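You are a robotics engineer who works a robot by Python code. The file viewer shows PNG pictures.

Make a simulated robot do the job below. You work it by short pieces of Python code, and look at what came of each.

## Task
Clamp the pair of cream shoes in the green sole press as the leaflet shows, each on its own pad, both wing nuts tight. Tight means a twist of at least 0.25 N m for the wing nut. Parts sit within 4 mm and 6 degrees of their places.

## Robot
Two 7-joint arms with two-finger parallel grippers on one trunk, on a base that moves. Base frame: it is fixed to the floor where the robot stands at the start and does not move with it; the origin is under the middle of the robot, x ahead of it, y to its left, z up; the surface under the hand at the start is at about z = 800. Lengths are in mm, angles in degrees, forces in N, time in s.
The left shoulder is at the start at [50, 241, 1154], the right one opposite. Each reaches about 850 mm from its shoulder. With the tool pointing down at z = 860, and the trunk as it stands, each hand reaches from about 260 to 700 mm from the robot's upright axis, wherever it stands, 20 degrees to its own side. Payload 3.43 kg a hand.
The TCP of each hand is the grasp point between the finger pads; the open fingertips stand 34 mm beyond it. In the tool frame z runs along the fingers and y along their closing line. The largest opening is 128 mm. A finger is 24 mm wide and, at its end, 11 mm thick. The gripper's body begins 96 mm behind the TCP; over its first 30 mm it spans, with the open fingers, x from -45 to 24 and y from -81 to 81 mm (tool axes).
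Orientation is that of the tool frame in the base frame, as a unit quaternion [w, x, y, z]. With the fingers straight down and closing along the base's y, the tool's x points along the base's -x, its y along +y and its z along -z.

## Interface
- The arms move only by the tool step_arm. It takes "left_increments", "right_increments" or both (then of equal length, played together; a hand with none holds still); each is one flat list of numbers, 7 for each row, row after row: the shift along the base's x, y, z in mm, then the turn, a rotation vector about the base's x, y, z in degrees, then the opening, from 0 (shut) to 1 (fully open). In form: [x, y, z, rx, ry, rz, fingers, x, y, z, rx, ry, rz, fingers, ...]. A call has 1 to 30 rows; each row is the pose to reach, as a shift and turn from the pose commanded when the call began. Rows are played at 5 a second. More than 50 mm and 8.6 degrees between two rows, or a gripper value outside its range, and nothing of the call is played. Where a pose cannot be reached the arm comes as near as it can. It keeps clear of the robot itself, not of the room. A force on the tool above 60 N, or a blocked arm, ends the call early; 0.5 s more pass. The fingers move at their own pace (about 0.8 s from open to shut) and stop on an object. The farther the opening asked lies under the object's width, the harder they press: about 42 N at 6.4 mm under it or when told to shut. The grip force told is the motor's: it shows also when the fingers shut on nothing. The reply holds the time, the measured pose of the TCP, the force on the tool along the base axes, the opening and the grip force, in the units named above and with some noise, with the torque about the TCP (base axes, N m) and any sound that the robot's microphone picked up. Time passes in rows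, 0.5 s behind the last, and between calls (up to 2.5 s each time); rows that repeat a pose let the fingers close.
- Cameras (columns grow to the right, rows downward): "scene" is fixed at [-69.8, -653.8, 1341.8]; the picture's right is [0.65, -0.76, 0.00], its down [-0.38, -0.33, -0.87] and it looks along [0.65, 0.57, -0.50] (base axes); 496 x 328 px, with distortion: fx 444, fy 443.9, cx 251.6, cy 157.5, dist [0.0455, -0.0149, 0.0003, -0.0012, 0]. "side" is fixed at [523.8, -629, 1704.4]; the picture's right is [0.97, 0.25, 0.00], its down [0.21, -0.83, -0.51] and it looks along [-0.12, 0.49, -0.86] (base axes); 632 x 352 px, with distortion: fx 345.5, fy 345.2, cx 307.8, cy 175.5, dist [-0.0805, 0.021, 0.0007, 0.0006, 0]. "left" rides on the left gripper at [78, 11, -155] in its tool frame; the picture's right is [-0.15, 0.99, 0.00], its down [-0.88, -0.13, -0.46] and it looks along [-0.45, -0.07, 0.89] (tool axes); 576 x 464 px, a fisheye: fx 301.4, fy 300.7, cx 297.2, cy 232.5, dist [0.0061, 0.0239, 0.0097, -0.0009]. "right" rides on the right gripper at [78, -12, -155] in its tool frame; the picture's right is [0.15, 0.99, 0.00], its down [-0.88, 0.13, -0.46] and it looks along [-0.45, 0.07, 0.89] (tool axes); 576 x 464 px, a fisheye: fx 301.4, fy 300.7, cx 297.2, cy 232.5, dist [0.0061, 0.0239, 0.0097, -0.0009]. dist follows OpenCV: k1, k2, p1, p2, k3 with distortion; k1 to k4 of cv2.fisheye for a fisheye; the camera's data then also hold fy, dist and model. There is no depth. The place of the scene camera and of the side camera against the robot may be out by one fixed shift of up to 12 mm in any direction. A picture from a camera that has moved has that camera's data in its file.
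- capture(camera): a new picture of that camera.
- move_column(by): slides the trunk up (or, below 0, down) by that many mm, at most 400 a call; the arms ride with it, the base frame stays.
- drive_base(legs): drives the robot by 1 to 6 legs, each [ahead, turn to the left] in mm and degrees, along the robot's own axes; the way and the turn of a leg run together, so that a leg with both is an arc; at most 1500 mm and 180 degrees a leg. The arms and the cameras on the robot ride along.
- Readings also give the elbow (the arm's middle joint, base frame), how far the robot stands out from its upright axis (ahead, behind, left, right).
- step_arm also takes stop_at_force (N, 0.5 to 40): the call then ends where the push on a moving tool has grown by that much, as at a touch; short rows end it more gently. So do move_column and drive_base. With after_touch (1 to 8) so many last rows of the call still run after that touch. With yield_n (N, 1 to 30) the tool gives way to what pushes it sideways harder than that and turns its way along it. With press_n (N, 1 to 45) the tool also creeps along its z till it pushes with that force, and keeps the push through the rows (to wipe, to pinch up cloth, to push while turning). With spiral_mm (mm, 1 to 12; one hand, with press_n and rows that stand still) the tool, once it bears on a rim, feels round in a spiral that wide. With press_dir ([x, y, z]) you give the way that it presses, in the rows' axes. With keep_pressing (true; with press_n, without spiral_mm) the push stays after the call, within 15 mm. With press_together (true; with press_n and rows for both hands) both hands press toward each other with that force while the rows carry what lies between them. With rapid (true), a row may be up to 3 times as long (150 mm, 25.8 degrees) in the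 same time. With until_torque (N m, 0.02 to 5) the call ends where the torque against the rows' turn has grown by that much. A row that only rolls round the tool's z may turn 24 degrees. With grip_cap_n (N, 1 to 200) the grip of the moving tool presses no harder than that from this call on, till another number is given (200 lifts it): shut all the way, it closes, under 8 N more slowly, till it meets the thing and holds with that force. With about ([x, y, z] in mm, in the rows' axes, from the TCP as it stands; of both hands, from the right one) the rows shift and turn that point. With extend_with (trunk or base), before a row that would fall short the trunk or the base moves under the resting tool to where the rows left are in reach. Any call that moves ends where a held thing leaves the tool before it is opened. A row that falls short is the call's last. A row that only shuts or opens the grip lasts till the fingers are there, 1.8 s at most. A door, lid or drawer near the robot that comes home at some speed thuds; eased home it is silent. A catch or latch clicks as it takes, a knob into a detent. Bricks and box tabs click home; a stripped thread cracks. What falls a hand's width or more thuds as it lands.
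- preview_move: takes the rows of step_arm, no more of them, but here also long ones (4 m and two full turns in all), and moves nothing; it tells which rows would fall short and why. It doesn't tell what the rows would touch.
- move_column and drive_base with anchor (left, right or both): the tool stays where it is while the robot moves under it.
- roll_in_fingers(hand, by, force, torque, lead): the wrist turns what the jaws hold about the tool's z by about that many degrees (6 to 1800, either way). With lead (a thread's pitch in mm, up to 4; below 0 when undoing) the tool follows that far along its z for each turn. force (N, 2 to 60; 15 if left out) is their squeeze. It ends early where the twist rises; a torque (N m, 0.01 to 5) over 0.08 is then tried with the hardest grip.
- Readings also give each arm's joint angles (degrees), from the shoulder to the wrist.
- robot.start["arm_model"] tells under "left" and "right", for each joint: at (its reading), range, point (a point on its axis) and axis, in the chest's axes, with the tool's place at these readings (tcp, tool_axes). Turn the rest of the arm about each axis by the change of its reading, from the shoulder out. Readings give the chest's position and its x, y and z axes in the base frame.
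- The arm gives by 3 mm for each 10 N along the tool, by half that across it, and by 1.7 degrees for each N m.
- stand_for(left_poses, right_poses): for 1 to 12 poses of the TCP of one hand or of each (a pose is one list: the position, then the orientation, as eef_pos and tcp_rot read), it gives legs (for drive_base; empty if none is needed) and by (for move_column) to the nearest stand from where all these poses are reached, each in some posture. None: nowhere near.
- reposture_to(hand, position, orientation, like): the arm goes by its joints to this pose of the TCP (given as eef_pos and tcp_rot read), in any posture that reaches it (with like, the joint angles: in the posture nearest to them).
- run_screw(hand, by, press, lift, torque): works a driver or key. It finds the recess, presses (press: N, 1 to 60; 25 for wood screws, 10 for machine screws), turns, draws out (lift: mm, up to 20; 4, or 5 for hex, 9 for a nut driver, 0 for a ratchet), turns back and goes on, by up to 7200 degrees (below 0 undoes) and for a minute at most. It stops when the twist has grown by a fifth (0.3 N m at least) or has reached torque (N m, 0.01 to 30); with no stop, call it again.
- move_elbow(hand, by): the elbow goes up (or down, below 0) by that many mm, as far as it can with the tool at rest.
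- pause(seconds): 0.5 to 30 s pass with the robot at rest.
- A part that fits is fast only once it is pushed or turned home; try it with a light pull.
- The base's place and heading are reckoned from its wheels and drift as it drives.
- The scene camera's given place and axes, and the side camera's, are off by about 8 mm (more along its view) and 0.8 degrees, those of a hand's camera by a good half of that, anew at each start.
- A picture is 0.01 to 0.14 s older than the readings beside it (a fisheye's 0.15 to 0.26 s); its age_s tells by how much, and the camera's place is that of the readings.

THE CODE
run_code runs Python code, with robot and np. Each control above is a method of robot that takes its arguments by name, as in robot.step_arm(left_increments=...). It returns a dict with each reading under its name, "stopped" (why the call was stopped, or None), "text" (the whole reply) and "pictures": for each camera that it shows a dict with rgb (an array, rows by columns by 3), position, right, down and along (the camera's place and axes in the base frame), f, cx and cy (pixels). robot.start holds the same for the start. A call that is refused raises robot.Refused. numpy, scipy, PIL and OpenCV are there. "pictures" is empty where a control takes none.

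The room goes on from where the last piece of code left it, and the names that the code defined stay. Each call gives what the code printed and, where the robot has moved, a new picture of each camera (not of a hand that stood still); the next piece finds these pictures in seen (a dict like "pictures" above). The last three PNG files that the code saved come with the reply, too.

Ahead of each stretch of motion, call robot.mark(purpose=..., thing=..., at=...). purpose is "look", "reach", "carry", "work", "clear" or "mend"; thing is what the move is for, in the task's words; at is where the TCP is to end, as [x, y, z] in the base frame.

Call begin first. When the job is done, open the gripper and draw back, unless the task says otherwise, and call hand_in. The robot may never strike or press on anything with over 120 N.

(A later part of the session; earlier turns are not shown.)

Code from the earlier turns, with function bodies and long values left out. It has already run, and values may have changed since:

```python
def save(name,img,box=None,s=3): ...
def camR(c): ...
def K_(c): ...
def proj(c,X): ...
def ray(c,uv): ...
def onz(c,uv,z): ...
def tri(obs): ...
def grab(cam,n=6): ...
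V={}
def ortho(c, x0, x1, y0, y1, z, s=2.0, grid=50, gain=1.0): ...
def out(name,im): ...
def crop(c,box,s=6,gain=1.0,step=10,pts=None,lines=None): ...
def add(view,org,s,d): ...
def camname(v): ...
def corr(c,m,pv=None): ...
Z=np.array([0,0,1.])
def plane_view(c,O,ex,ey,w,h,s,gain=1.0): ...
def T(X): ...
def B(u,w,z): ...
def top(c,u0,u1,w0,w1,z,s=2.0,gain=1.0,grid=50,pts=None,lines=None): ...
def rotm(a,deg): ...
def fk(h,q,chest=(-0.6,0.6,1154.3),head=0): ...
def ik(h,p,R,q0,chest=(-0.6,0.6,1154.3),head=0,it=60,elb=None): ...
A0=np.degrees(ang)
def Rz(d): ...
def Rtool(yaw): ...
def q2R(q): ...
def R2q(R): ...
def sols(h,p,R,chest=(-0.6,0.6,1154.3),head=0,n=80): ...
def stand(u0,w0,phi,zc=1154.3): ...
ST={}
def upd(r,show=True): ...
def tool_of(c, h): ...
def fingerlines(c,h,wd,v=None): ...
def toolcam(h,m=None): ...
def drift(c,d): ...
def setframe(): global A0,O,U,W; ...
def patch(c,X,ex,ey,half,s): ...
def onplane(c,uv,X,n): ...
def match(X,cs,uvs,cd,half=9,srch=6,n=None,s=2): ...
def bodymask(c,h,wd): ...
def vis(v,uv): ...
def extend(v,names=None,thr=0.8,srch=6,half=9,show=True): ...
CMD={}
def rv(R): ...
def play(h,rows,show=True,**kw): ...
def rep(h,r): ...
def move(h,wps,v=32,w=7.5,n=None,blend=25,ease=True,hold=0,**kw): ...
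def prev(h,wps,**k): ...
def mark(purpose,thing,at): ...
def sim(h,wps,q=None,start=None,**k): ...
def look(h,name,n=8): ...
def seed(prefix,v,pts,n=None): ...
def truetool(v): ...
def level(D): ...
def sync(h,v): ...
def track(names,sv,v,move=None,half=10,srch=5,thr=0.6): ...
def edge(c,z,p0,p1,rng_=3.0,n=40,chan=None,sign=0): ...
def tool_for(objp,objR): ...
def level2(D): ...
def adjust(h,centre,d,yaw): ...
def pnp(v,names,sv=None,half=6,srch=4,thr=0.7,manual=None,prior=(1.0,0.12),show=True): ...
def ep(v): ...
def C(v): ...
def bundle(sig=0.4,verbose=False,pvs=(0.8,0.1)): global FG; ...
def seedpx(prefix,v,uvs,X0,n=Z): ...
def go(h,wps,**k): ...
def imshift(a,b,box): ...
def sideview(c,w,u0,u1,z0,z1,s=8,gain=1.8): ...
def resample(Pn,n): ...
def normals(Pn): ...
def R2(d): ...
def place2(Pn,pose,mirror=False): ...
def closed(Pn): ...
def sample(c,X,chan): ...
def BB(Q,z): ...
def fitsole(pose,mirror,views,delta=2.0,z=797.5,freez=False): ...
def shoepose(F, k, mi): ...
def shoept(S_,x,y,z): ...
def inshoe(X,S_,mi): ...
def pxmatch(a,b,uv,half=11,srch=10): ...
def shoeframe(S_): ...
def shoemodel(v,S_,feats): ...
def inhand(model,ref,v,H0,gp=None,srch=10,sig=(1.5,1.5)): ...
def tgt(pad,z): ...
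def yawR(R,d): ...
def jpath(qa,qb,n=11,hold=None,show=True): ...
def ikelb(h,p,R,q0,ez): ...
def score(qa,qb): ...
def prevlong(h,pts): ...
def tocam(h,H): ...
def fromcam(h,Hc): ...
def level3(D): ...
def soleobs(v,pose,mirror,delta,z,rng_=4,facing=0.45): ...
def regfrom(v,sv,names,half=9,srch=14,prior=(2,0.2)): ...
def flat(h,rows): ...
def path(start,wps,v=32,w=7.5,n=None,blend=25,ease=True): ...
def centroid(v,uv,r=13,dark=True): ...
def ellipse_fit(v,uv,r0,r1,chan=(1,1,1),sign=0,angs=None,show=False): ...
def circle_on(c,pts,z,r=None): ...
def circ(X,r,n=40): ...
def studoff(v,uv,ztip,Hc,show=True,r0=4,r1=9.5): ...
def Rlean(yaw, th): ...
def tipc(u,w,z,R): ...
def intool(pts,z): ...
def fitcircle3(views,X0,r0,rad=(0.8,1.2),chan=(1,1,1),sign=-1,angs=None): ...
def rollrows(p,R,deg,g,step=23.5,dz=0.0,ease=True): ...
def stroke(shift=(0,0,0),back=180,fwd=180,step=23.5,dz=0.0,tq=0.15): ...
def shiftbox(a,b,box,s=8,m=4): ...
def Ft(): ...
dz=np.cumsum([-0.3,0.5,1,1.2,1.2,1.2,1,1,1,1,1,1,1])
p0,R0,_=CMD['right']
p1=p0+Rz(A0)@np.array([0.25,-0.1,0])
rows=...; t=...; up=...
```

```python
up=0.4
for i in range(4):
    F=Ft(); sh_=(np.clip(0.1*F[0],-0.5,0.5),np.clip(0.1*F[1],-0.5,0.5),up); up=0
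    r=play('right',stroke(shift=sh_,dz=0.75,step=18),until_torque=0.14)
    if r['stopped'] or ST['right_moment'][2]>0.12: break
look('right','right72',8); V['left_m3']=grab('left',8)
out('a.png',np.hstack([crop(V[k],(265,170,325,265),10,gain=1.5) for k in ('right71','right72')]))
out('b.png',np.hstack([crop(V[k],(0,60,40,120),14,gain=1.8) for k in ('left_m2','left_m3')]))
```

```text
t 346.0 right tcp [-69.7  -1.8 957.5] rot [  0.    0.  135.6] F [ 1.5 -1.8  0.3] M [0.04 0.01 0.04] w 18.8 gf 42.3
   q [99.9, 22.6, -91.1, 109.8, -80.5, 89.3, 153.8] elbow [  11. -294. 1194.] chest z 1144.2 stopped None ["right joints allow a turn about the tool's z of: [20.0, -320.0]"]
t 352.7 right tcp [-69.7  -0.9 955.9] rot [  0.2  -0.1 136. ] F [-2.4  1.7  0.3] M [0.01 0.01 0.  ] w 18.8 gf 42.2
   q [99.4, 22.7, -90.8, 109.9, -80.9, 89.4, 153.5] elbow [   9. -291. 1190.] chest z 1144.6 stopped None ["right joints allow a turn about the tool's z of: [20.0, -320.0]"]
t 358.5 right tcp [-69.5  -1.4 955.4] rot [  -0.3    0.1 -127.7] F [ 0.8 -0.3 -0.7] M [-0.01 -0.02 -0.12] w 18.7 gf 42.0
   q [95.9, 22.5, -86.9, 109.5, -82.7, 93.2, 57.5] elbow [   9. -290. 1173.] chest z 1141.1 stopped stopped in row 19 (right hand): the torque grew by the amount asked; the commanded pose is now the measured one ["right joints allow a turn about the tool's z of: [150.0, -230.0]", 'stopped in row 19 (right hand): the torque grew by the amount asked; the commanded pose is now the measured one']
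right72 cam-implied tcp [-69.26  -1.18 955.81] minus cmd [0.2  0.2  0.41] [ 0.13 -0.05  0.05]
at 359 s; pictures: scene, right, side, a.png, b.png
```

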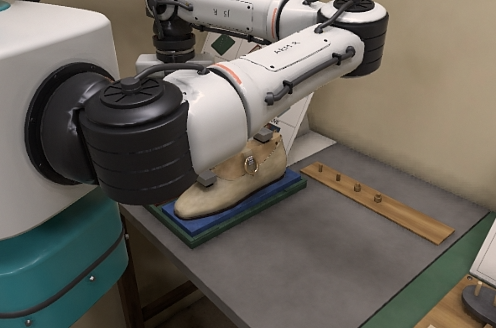

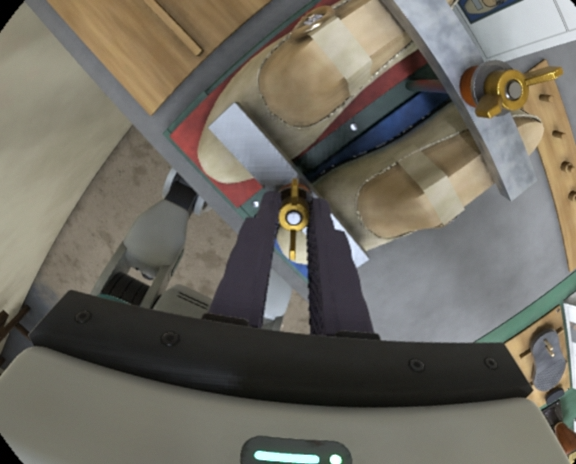

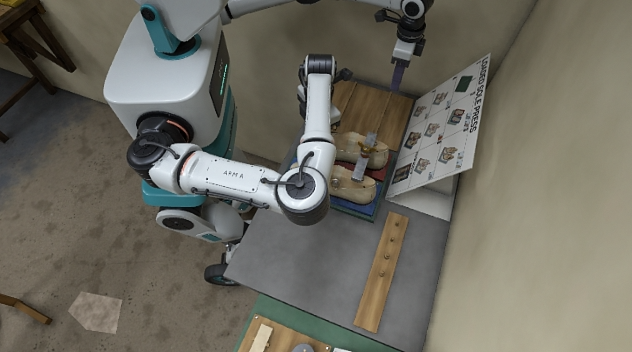

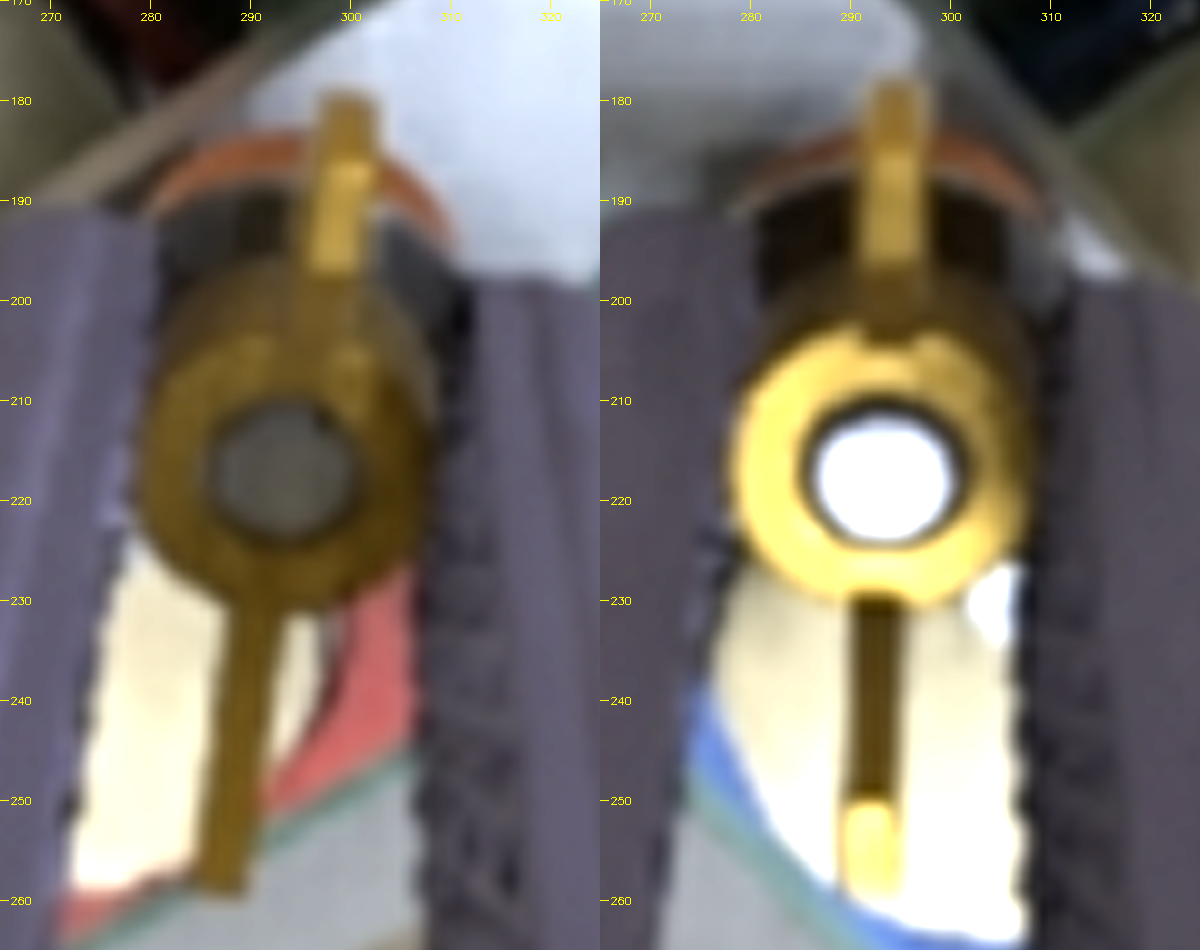

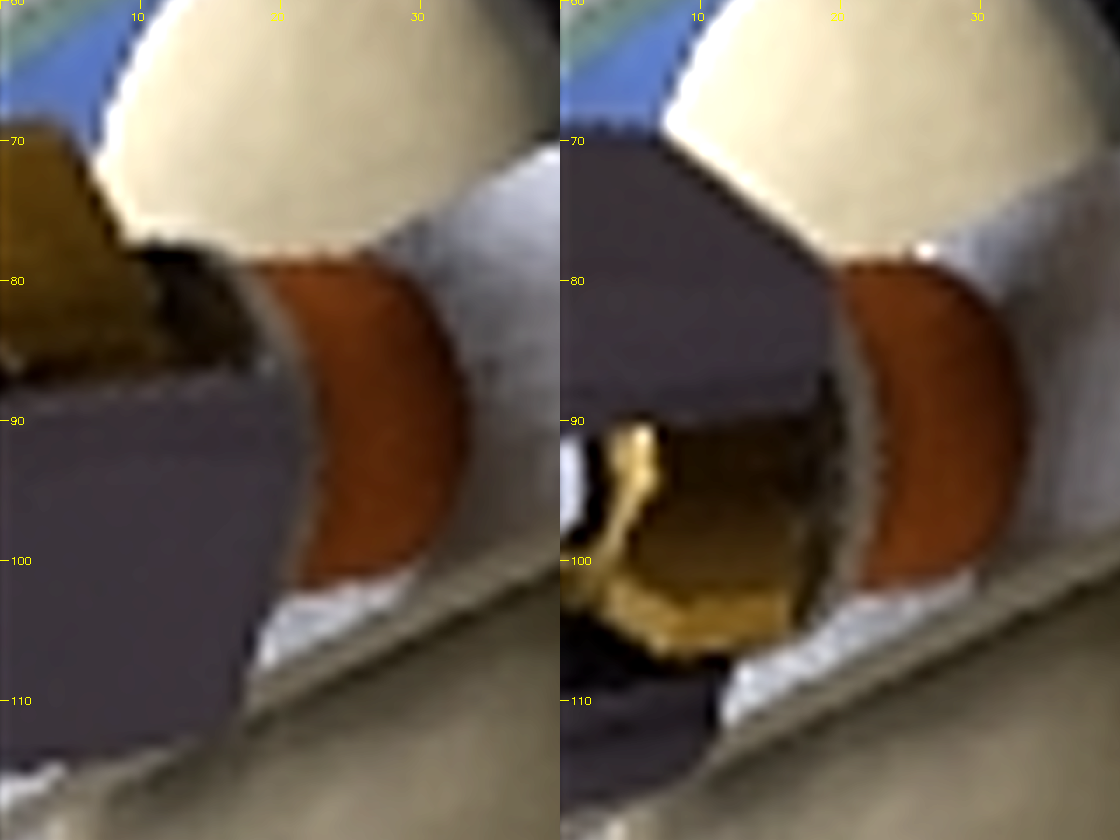

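```python
p0,R0,_=CMD['right']
rows=[(p0,rotm(R0[:,2],1.6*(i+1))@R0,0) for i in range(30)]
r=play('right',rows,until_torque=0.48)
look('right','right73',8)
out('a.png',np.hstack([crop(V[k],(265,170,325,265),10,gain=1.3) for k in ('right72','right73')]))
```

```text
t 365.5 right tcp [-69.2  -0.9 955. ] rot [  -0.5   -0.2 -174.8] F [-1.4 -1.7 -0.1] M [0.04 0.02 0.44] w 18.0 gf 42.1
   q [97.3, 22.4, -88.3, 109.4, -81.8, 91.9, 104.4] elbow [  13. -289. 1179.] chest z 1141.1 stopped None ["right joints allow a turn about the tool's z of: [70.0, -270.0]"]
right73 cam-implied tcp [-70.99  -0.55 955.89] minus cmd [-1.52  0.83  0.49] [-0.03  0.1   1.06]
at 365 s; pictures: scene, right, side, a.png
```

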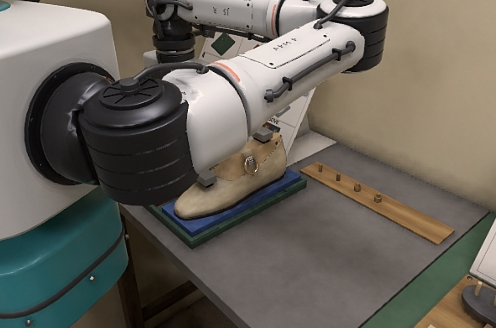

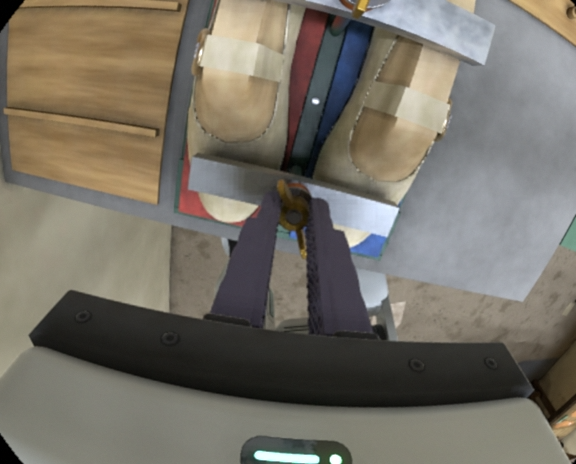

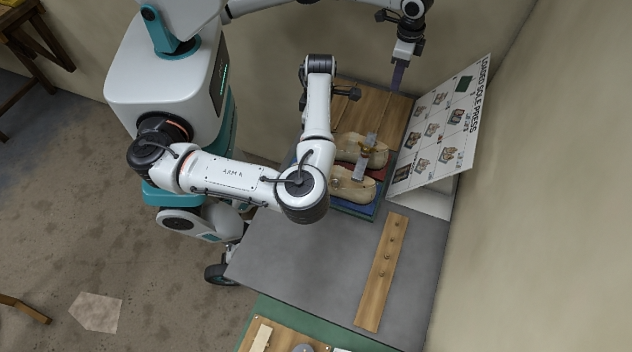

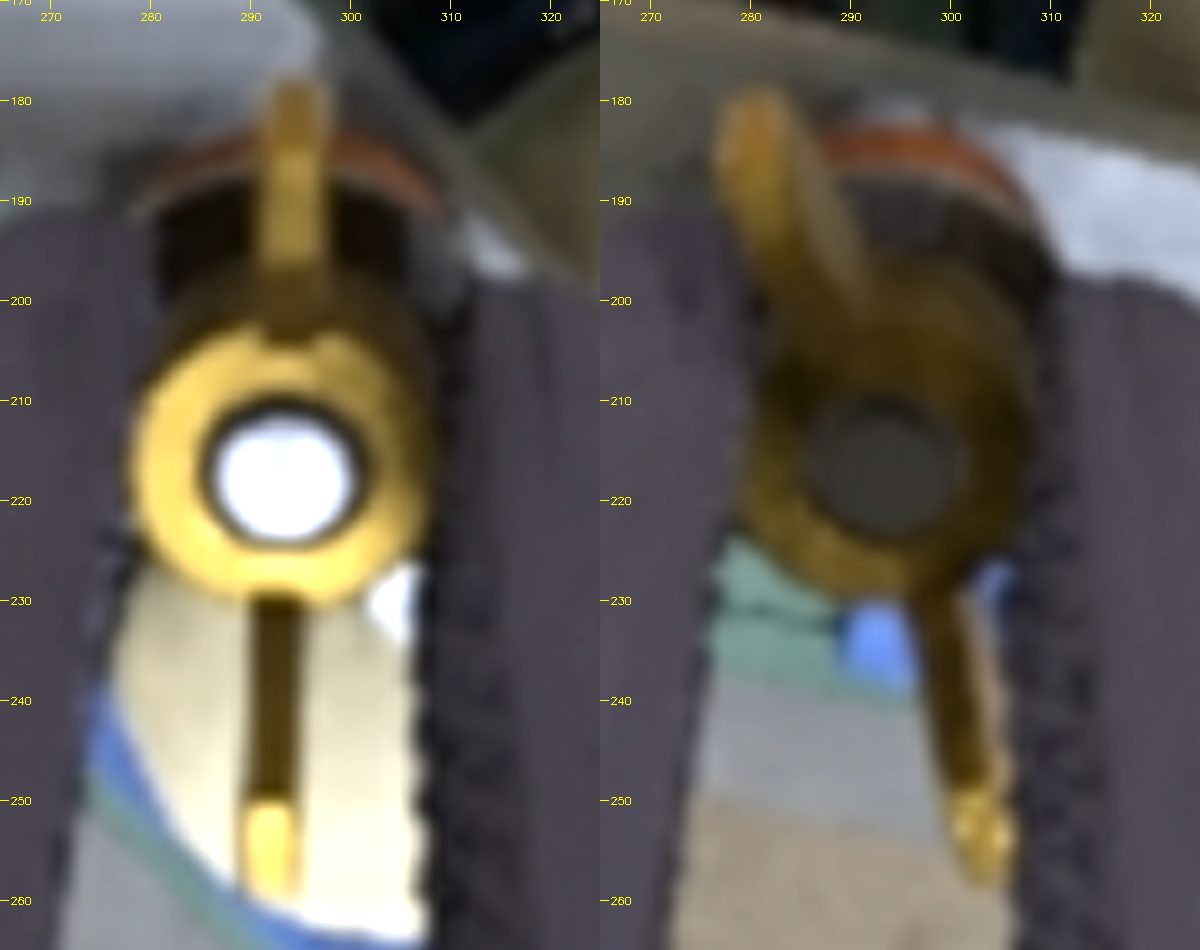

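```python
obs=pnp('right73',['scM','pNL','pNR','eNL','eNR','tNR'],manual={},prior=(1.5,0.2))
c=C('right73')
out('a.png',top(c,-130,0,-110,110,897.5,s=5,gain=1.2,grid=20))
p,R=truetool('right73'); print(T(p))
```

```text
right73 tcp [-70.75   0.35 955.81] rot [  -0.51    0.04 -174.65] pv [-0.66 -0.34 -0.13  0.03 -0.05 -0.03] {'scM': [-0.0, -0.0]}
[-70.74765438   0.34618025 955.80610303]
at 365 s; pictures: a.png
```

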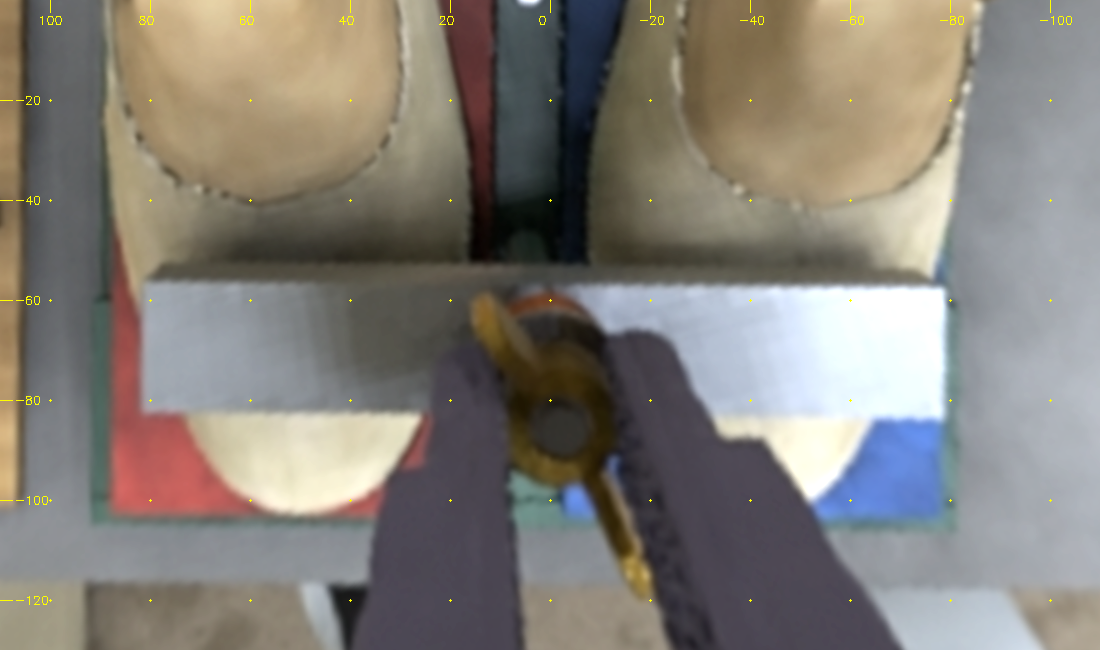

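```python
CMD['right'][0]=p; p0,R0,_=CMD['right']; g=40/128
mark('clear','second wing nut',B(-10,-200,1070))
rows=[(p0,R0,g)]+[(p0+Z*x,R0,g) for x in (6,20,38)]
wps=[(B(-68,-6,1030),Rtool(-170),g),(B(-10,-200,1070),Rtool(-90),0.5)]
rows+=path(rows[-1],wps,blend=25,ease=([0.8],[0.65,0.3,0.06]))
t=robot.preview_move(right_increments=flat('right',rows))['text']; print(t,len(rows))
if 'every row is in reach' in t:
    r=play('right',rows)
    look('right','right74',10); V['scene_f']=grab('scene',10); V['side_f']=grab('side',10); V['left_f']=grab('left',10)
    out('a.png',crop(V['right74'],(130,0,480,230),3.4,gain=1.15))
    out('b.png',crop(V['left_f'],(0,0,220,280),4,gain=1.3))
    out('c.png',crop(V['side_f'],(260,100,420,230),7,gain=1.3))
```

```text
every row is in reach 19
t 370.0 right tcp [  -9.4 -202.  1070.8] rot [ -0.    0.1 -90.1] F [-0.1 -0.7  0.4] M [-0.01  0.03 -0.03] w 63.6 gf 0.1
   q [109.2, 59.2, -79.2, 118.6, -67.3, 108.5, -3.3] elbow [ -45. -480. 1203.] chest z 1140.9 stopped None ["right joints allow a turn about the tool's z of: [180.0, -170.0]"]
right74 cam-implied tcp [  -8.94 -201.57 1069.82] minus cmd [ 1.06 -1.57 -0.18] [ 0.14 -0.04 -0.19]
at 370 s; pictures: scene, right, side, a.png, b.png, c.png
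```

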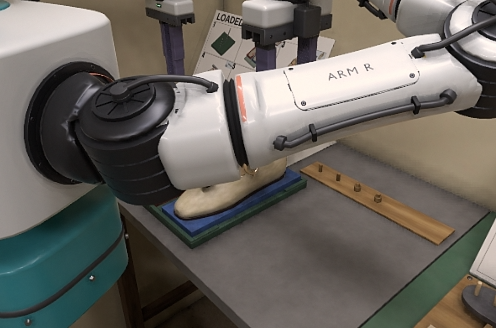

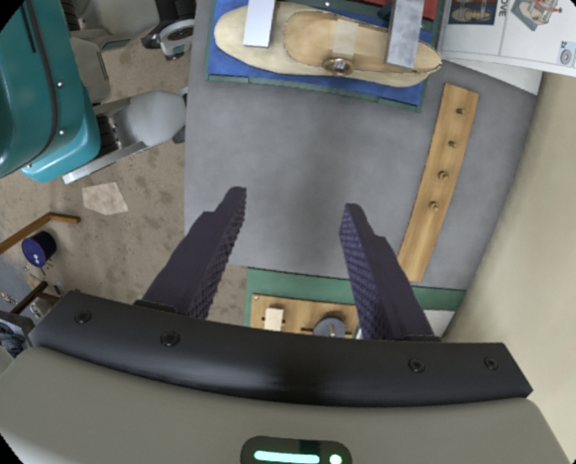

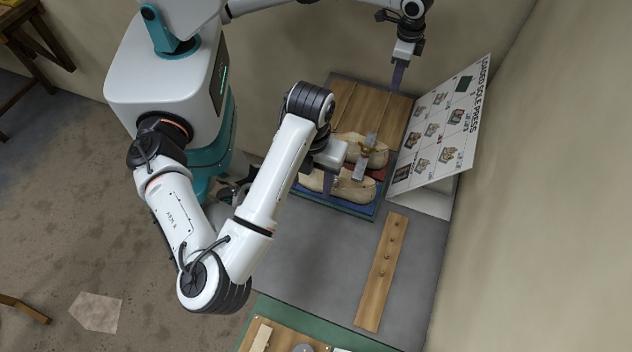

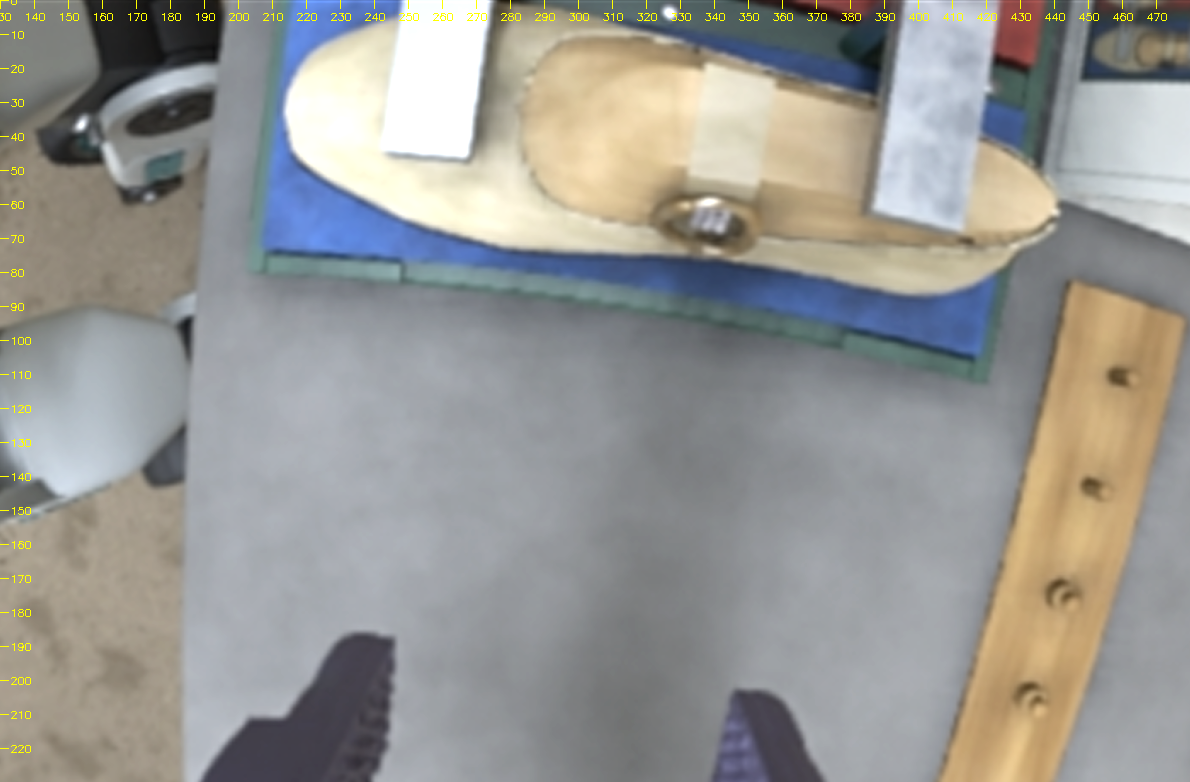

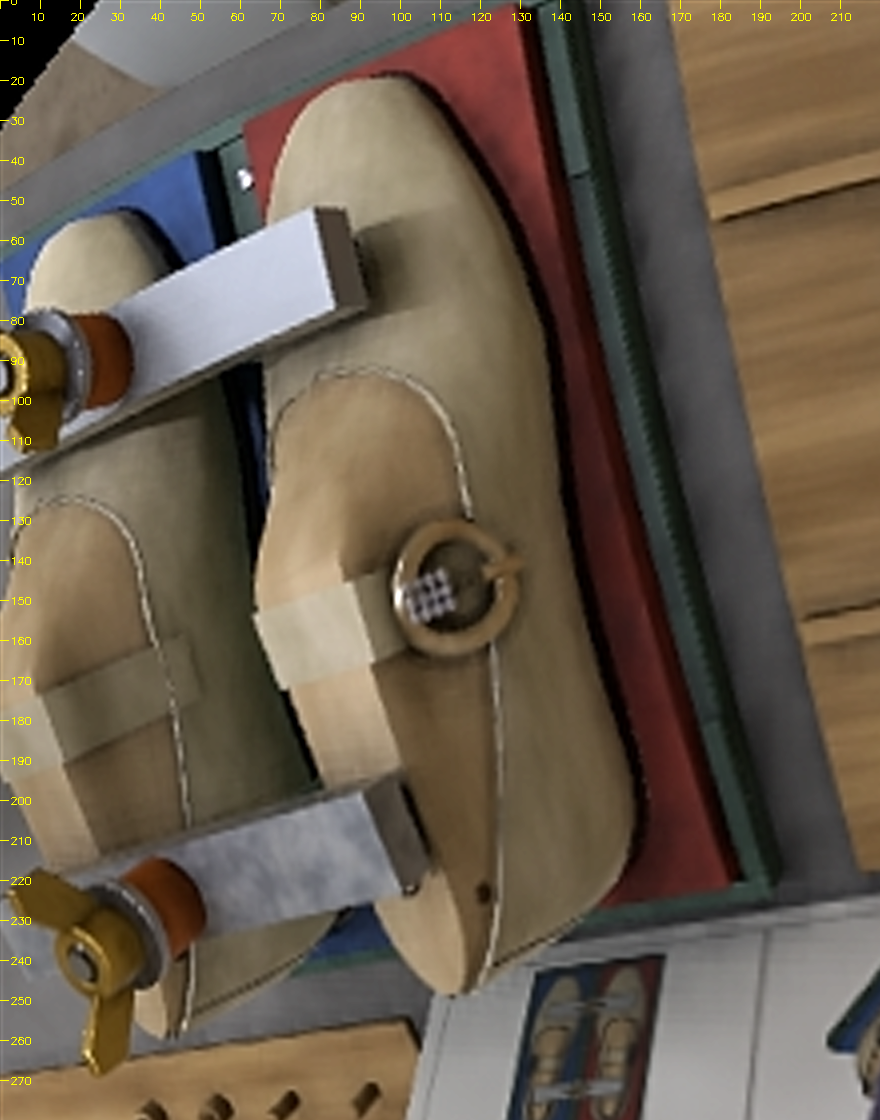

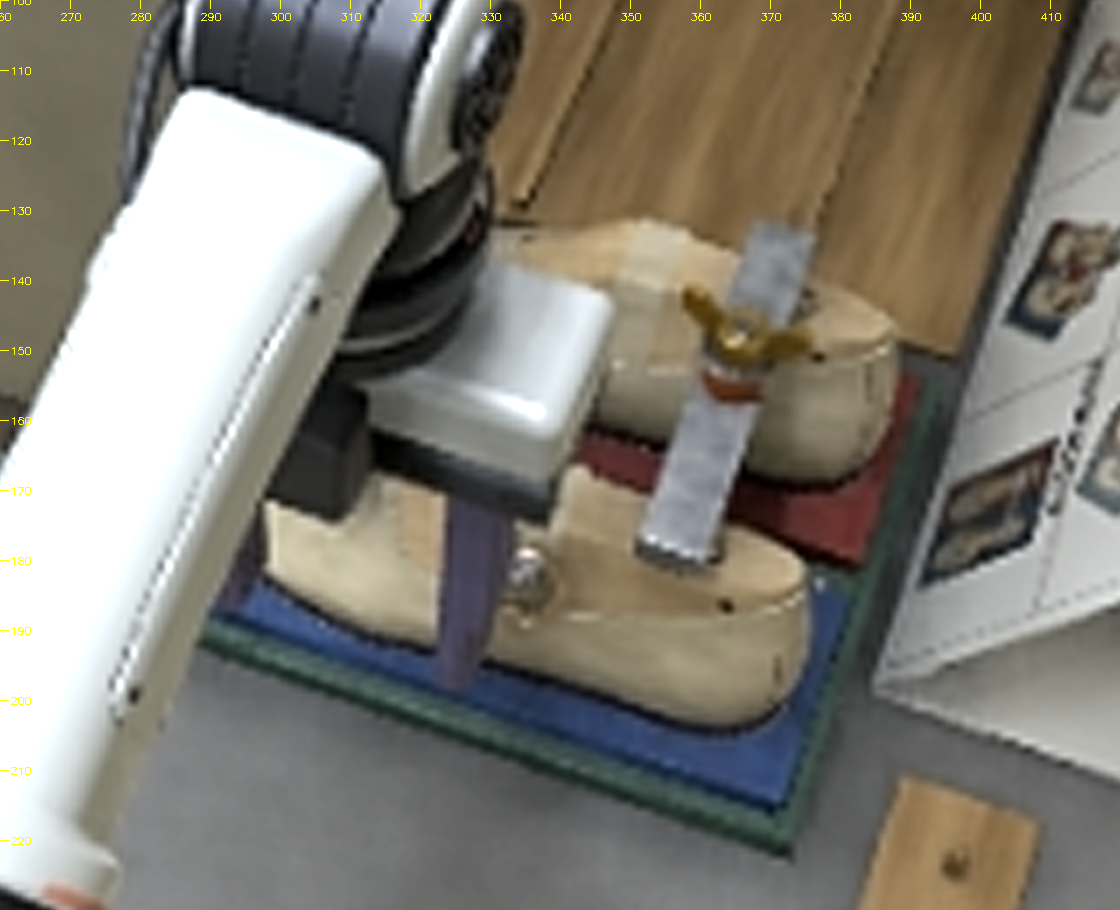

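```python
for nm,bx in [('base',(130,10,190,215)),('red toe',(70,10,125,50)),('red buckle',(95,125,135,170)),('red heel',(110,200,165,250)),('blue toe',(10,45,50,68)),('blue strap',(10,160,52,190))]:
    print(nm,imshift('left18','left_f',bx))
print('far nut',imshift('left_m3','left_f',(9,215,55,270)))
for nm,bx in [('blue shoe',(172,190,240,222)),('press edge',(200,205,300,250))]:
    print(nm,imshift('scene4','scene_f',bx))
out('a.png',crop(V['left_f'],(0,60,110,280),5,gain=1.6))
```

```text
base [ 0.09 -0.25  0.99]
red toe [ 0.06 -0.05  1.  ]
red buckle [ 0.13 -0.01  0.99]
red heel [0.13 0.02 0.94]
blue toe [ 0.08 -0.21  0.95]
blue strap [0.01 0.03 0.99]
far nut [ 0.01 -0.1   0.99]
blue shoe [-0.02  0.04  0.93]
press edge [0.15 0.07 0.99]
at 370 s; pictures: a.png
```

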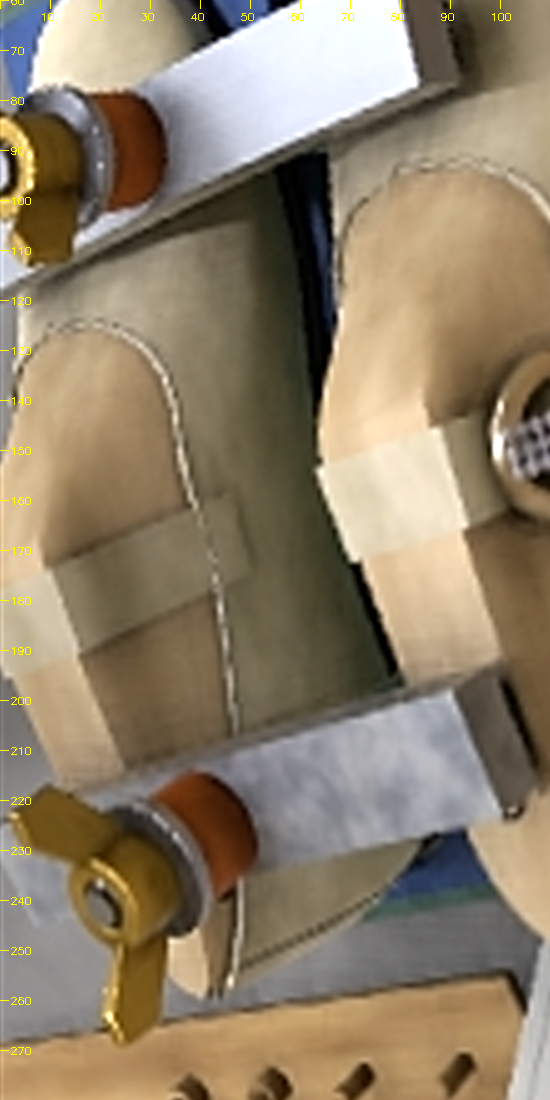

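Request:
hand_in()

```text
Handed in.
```

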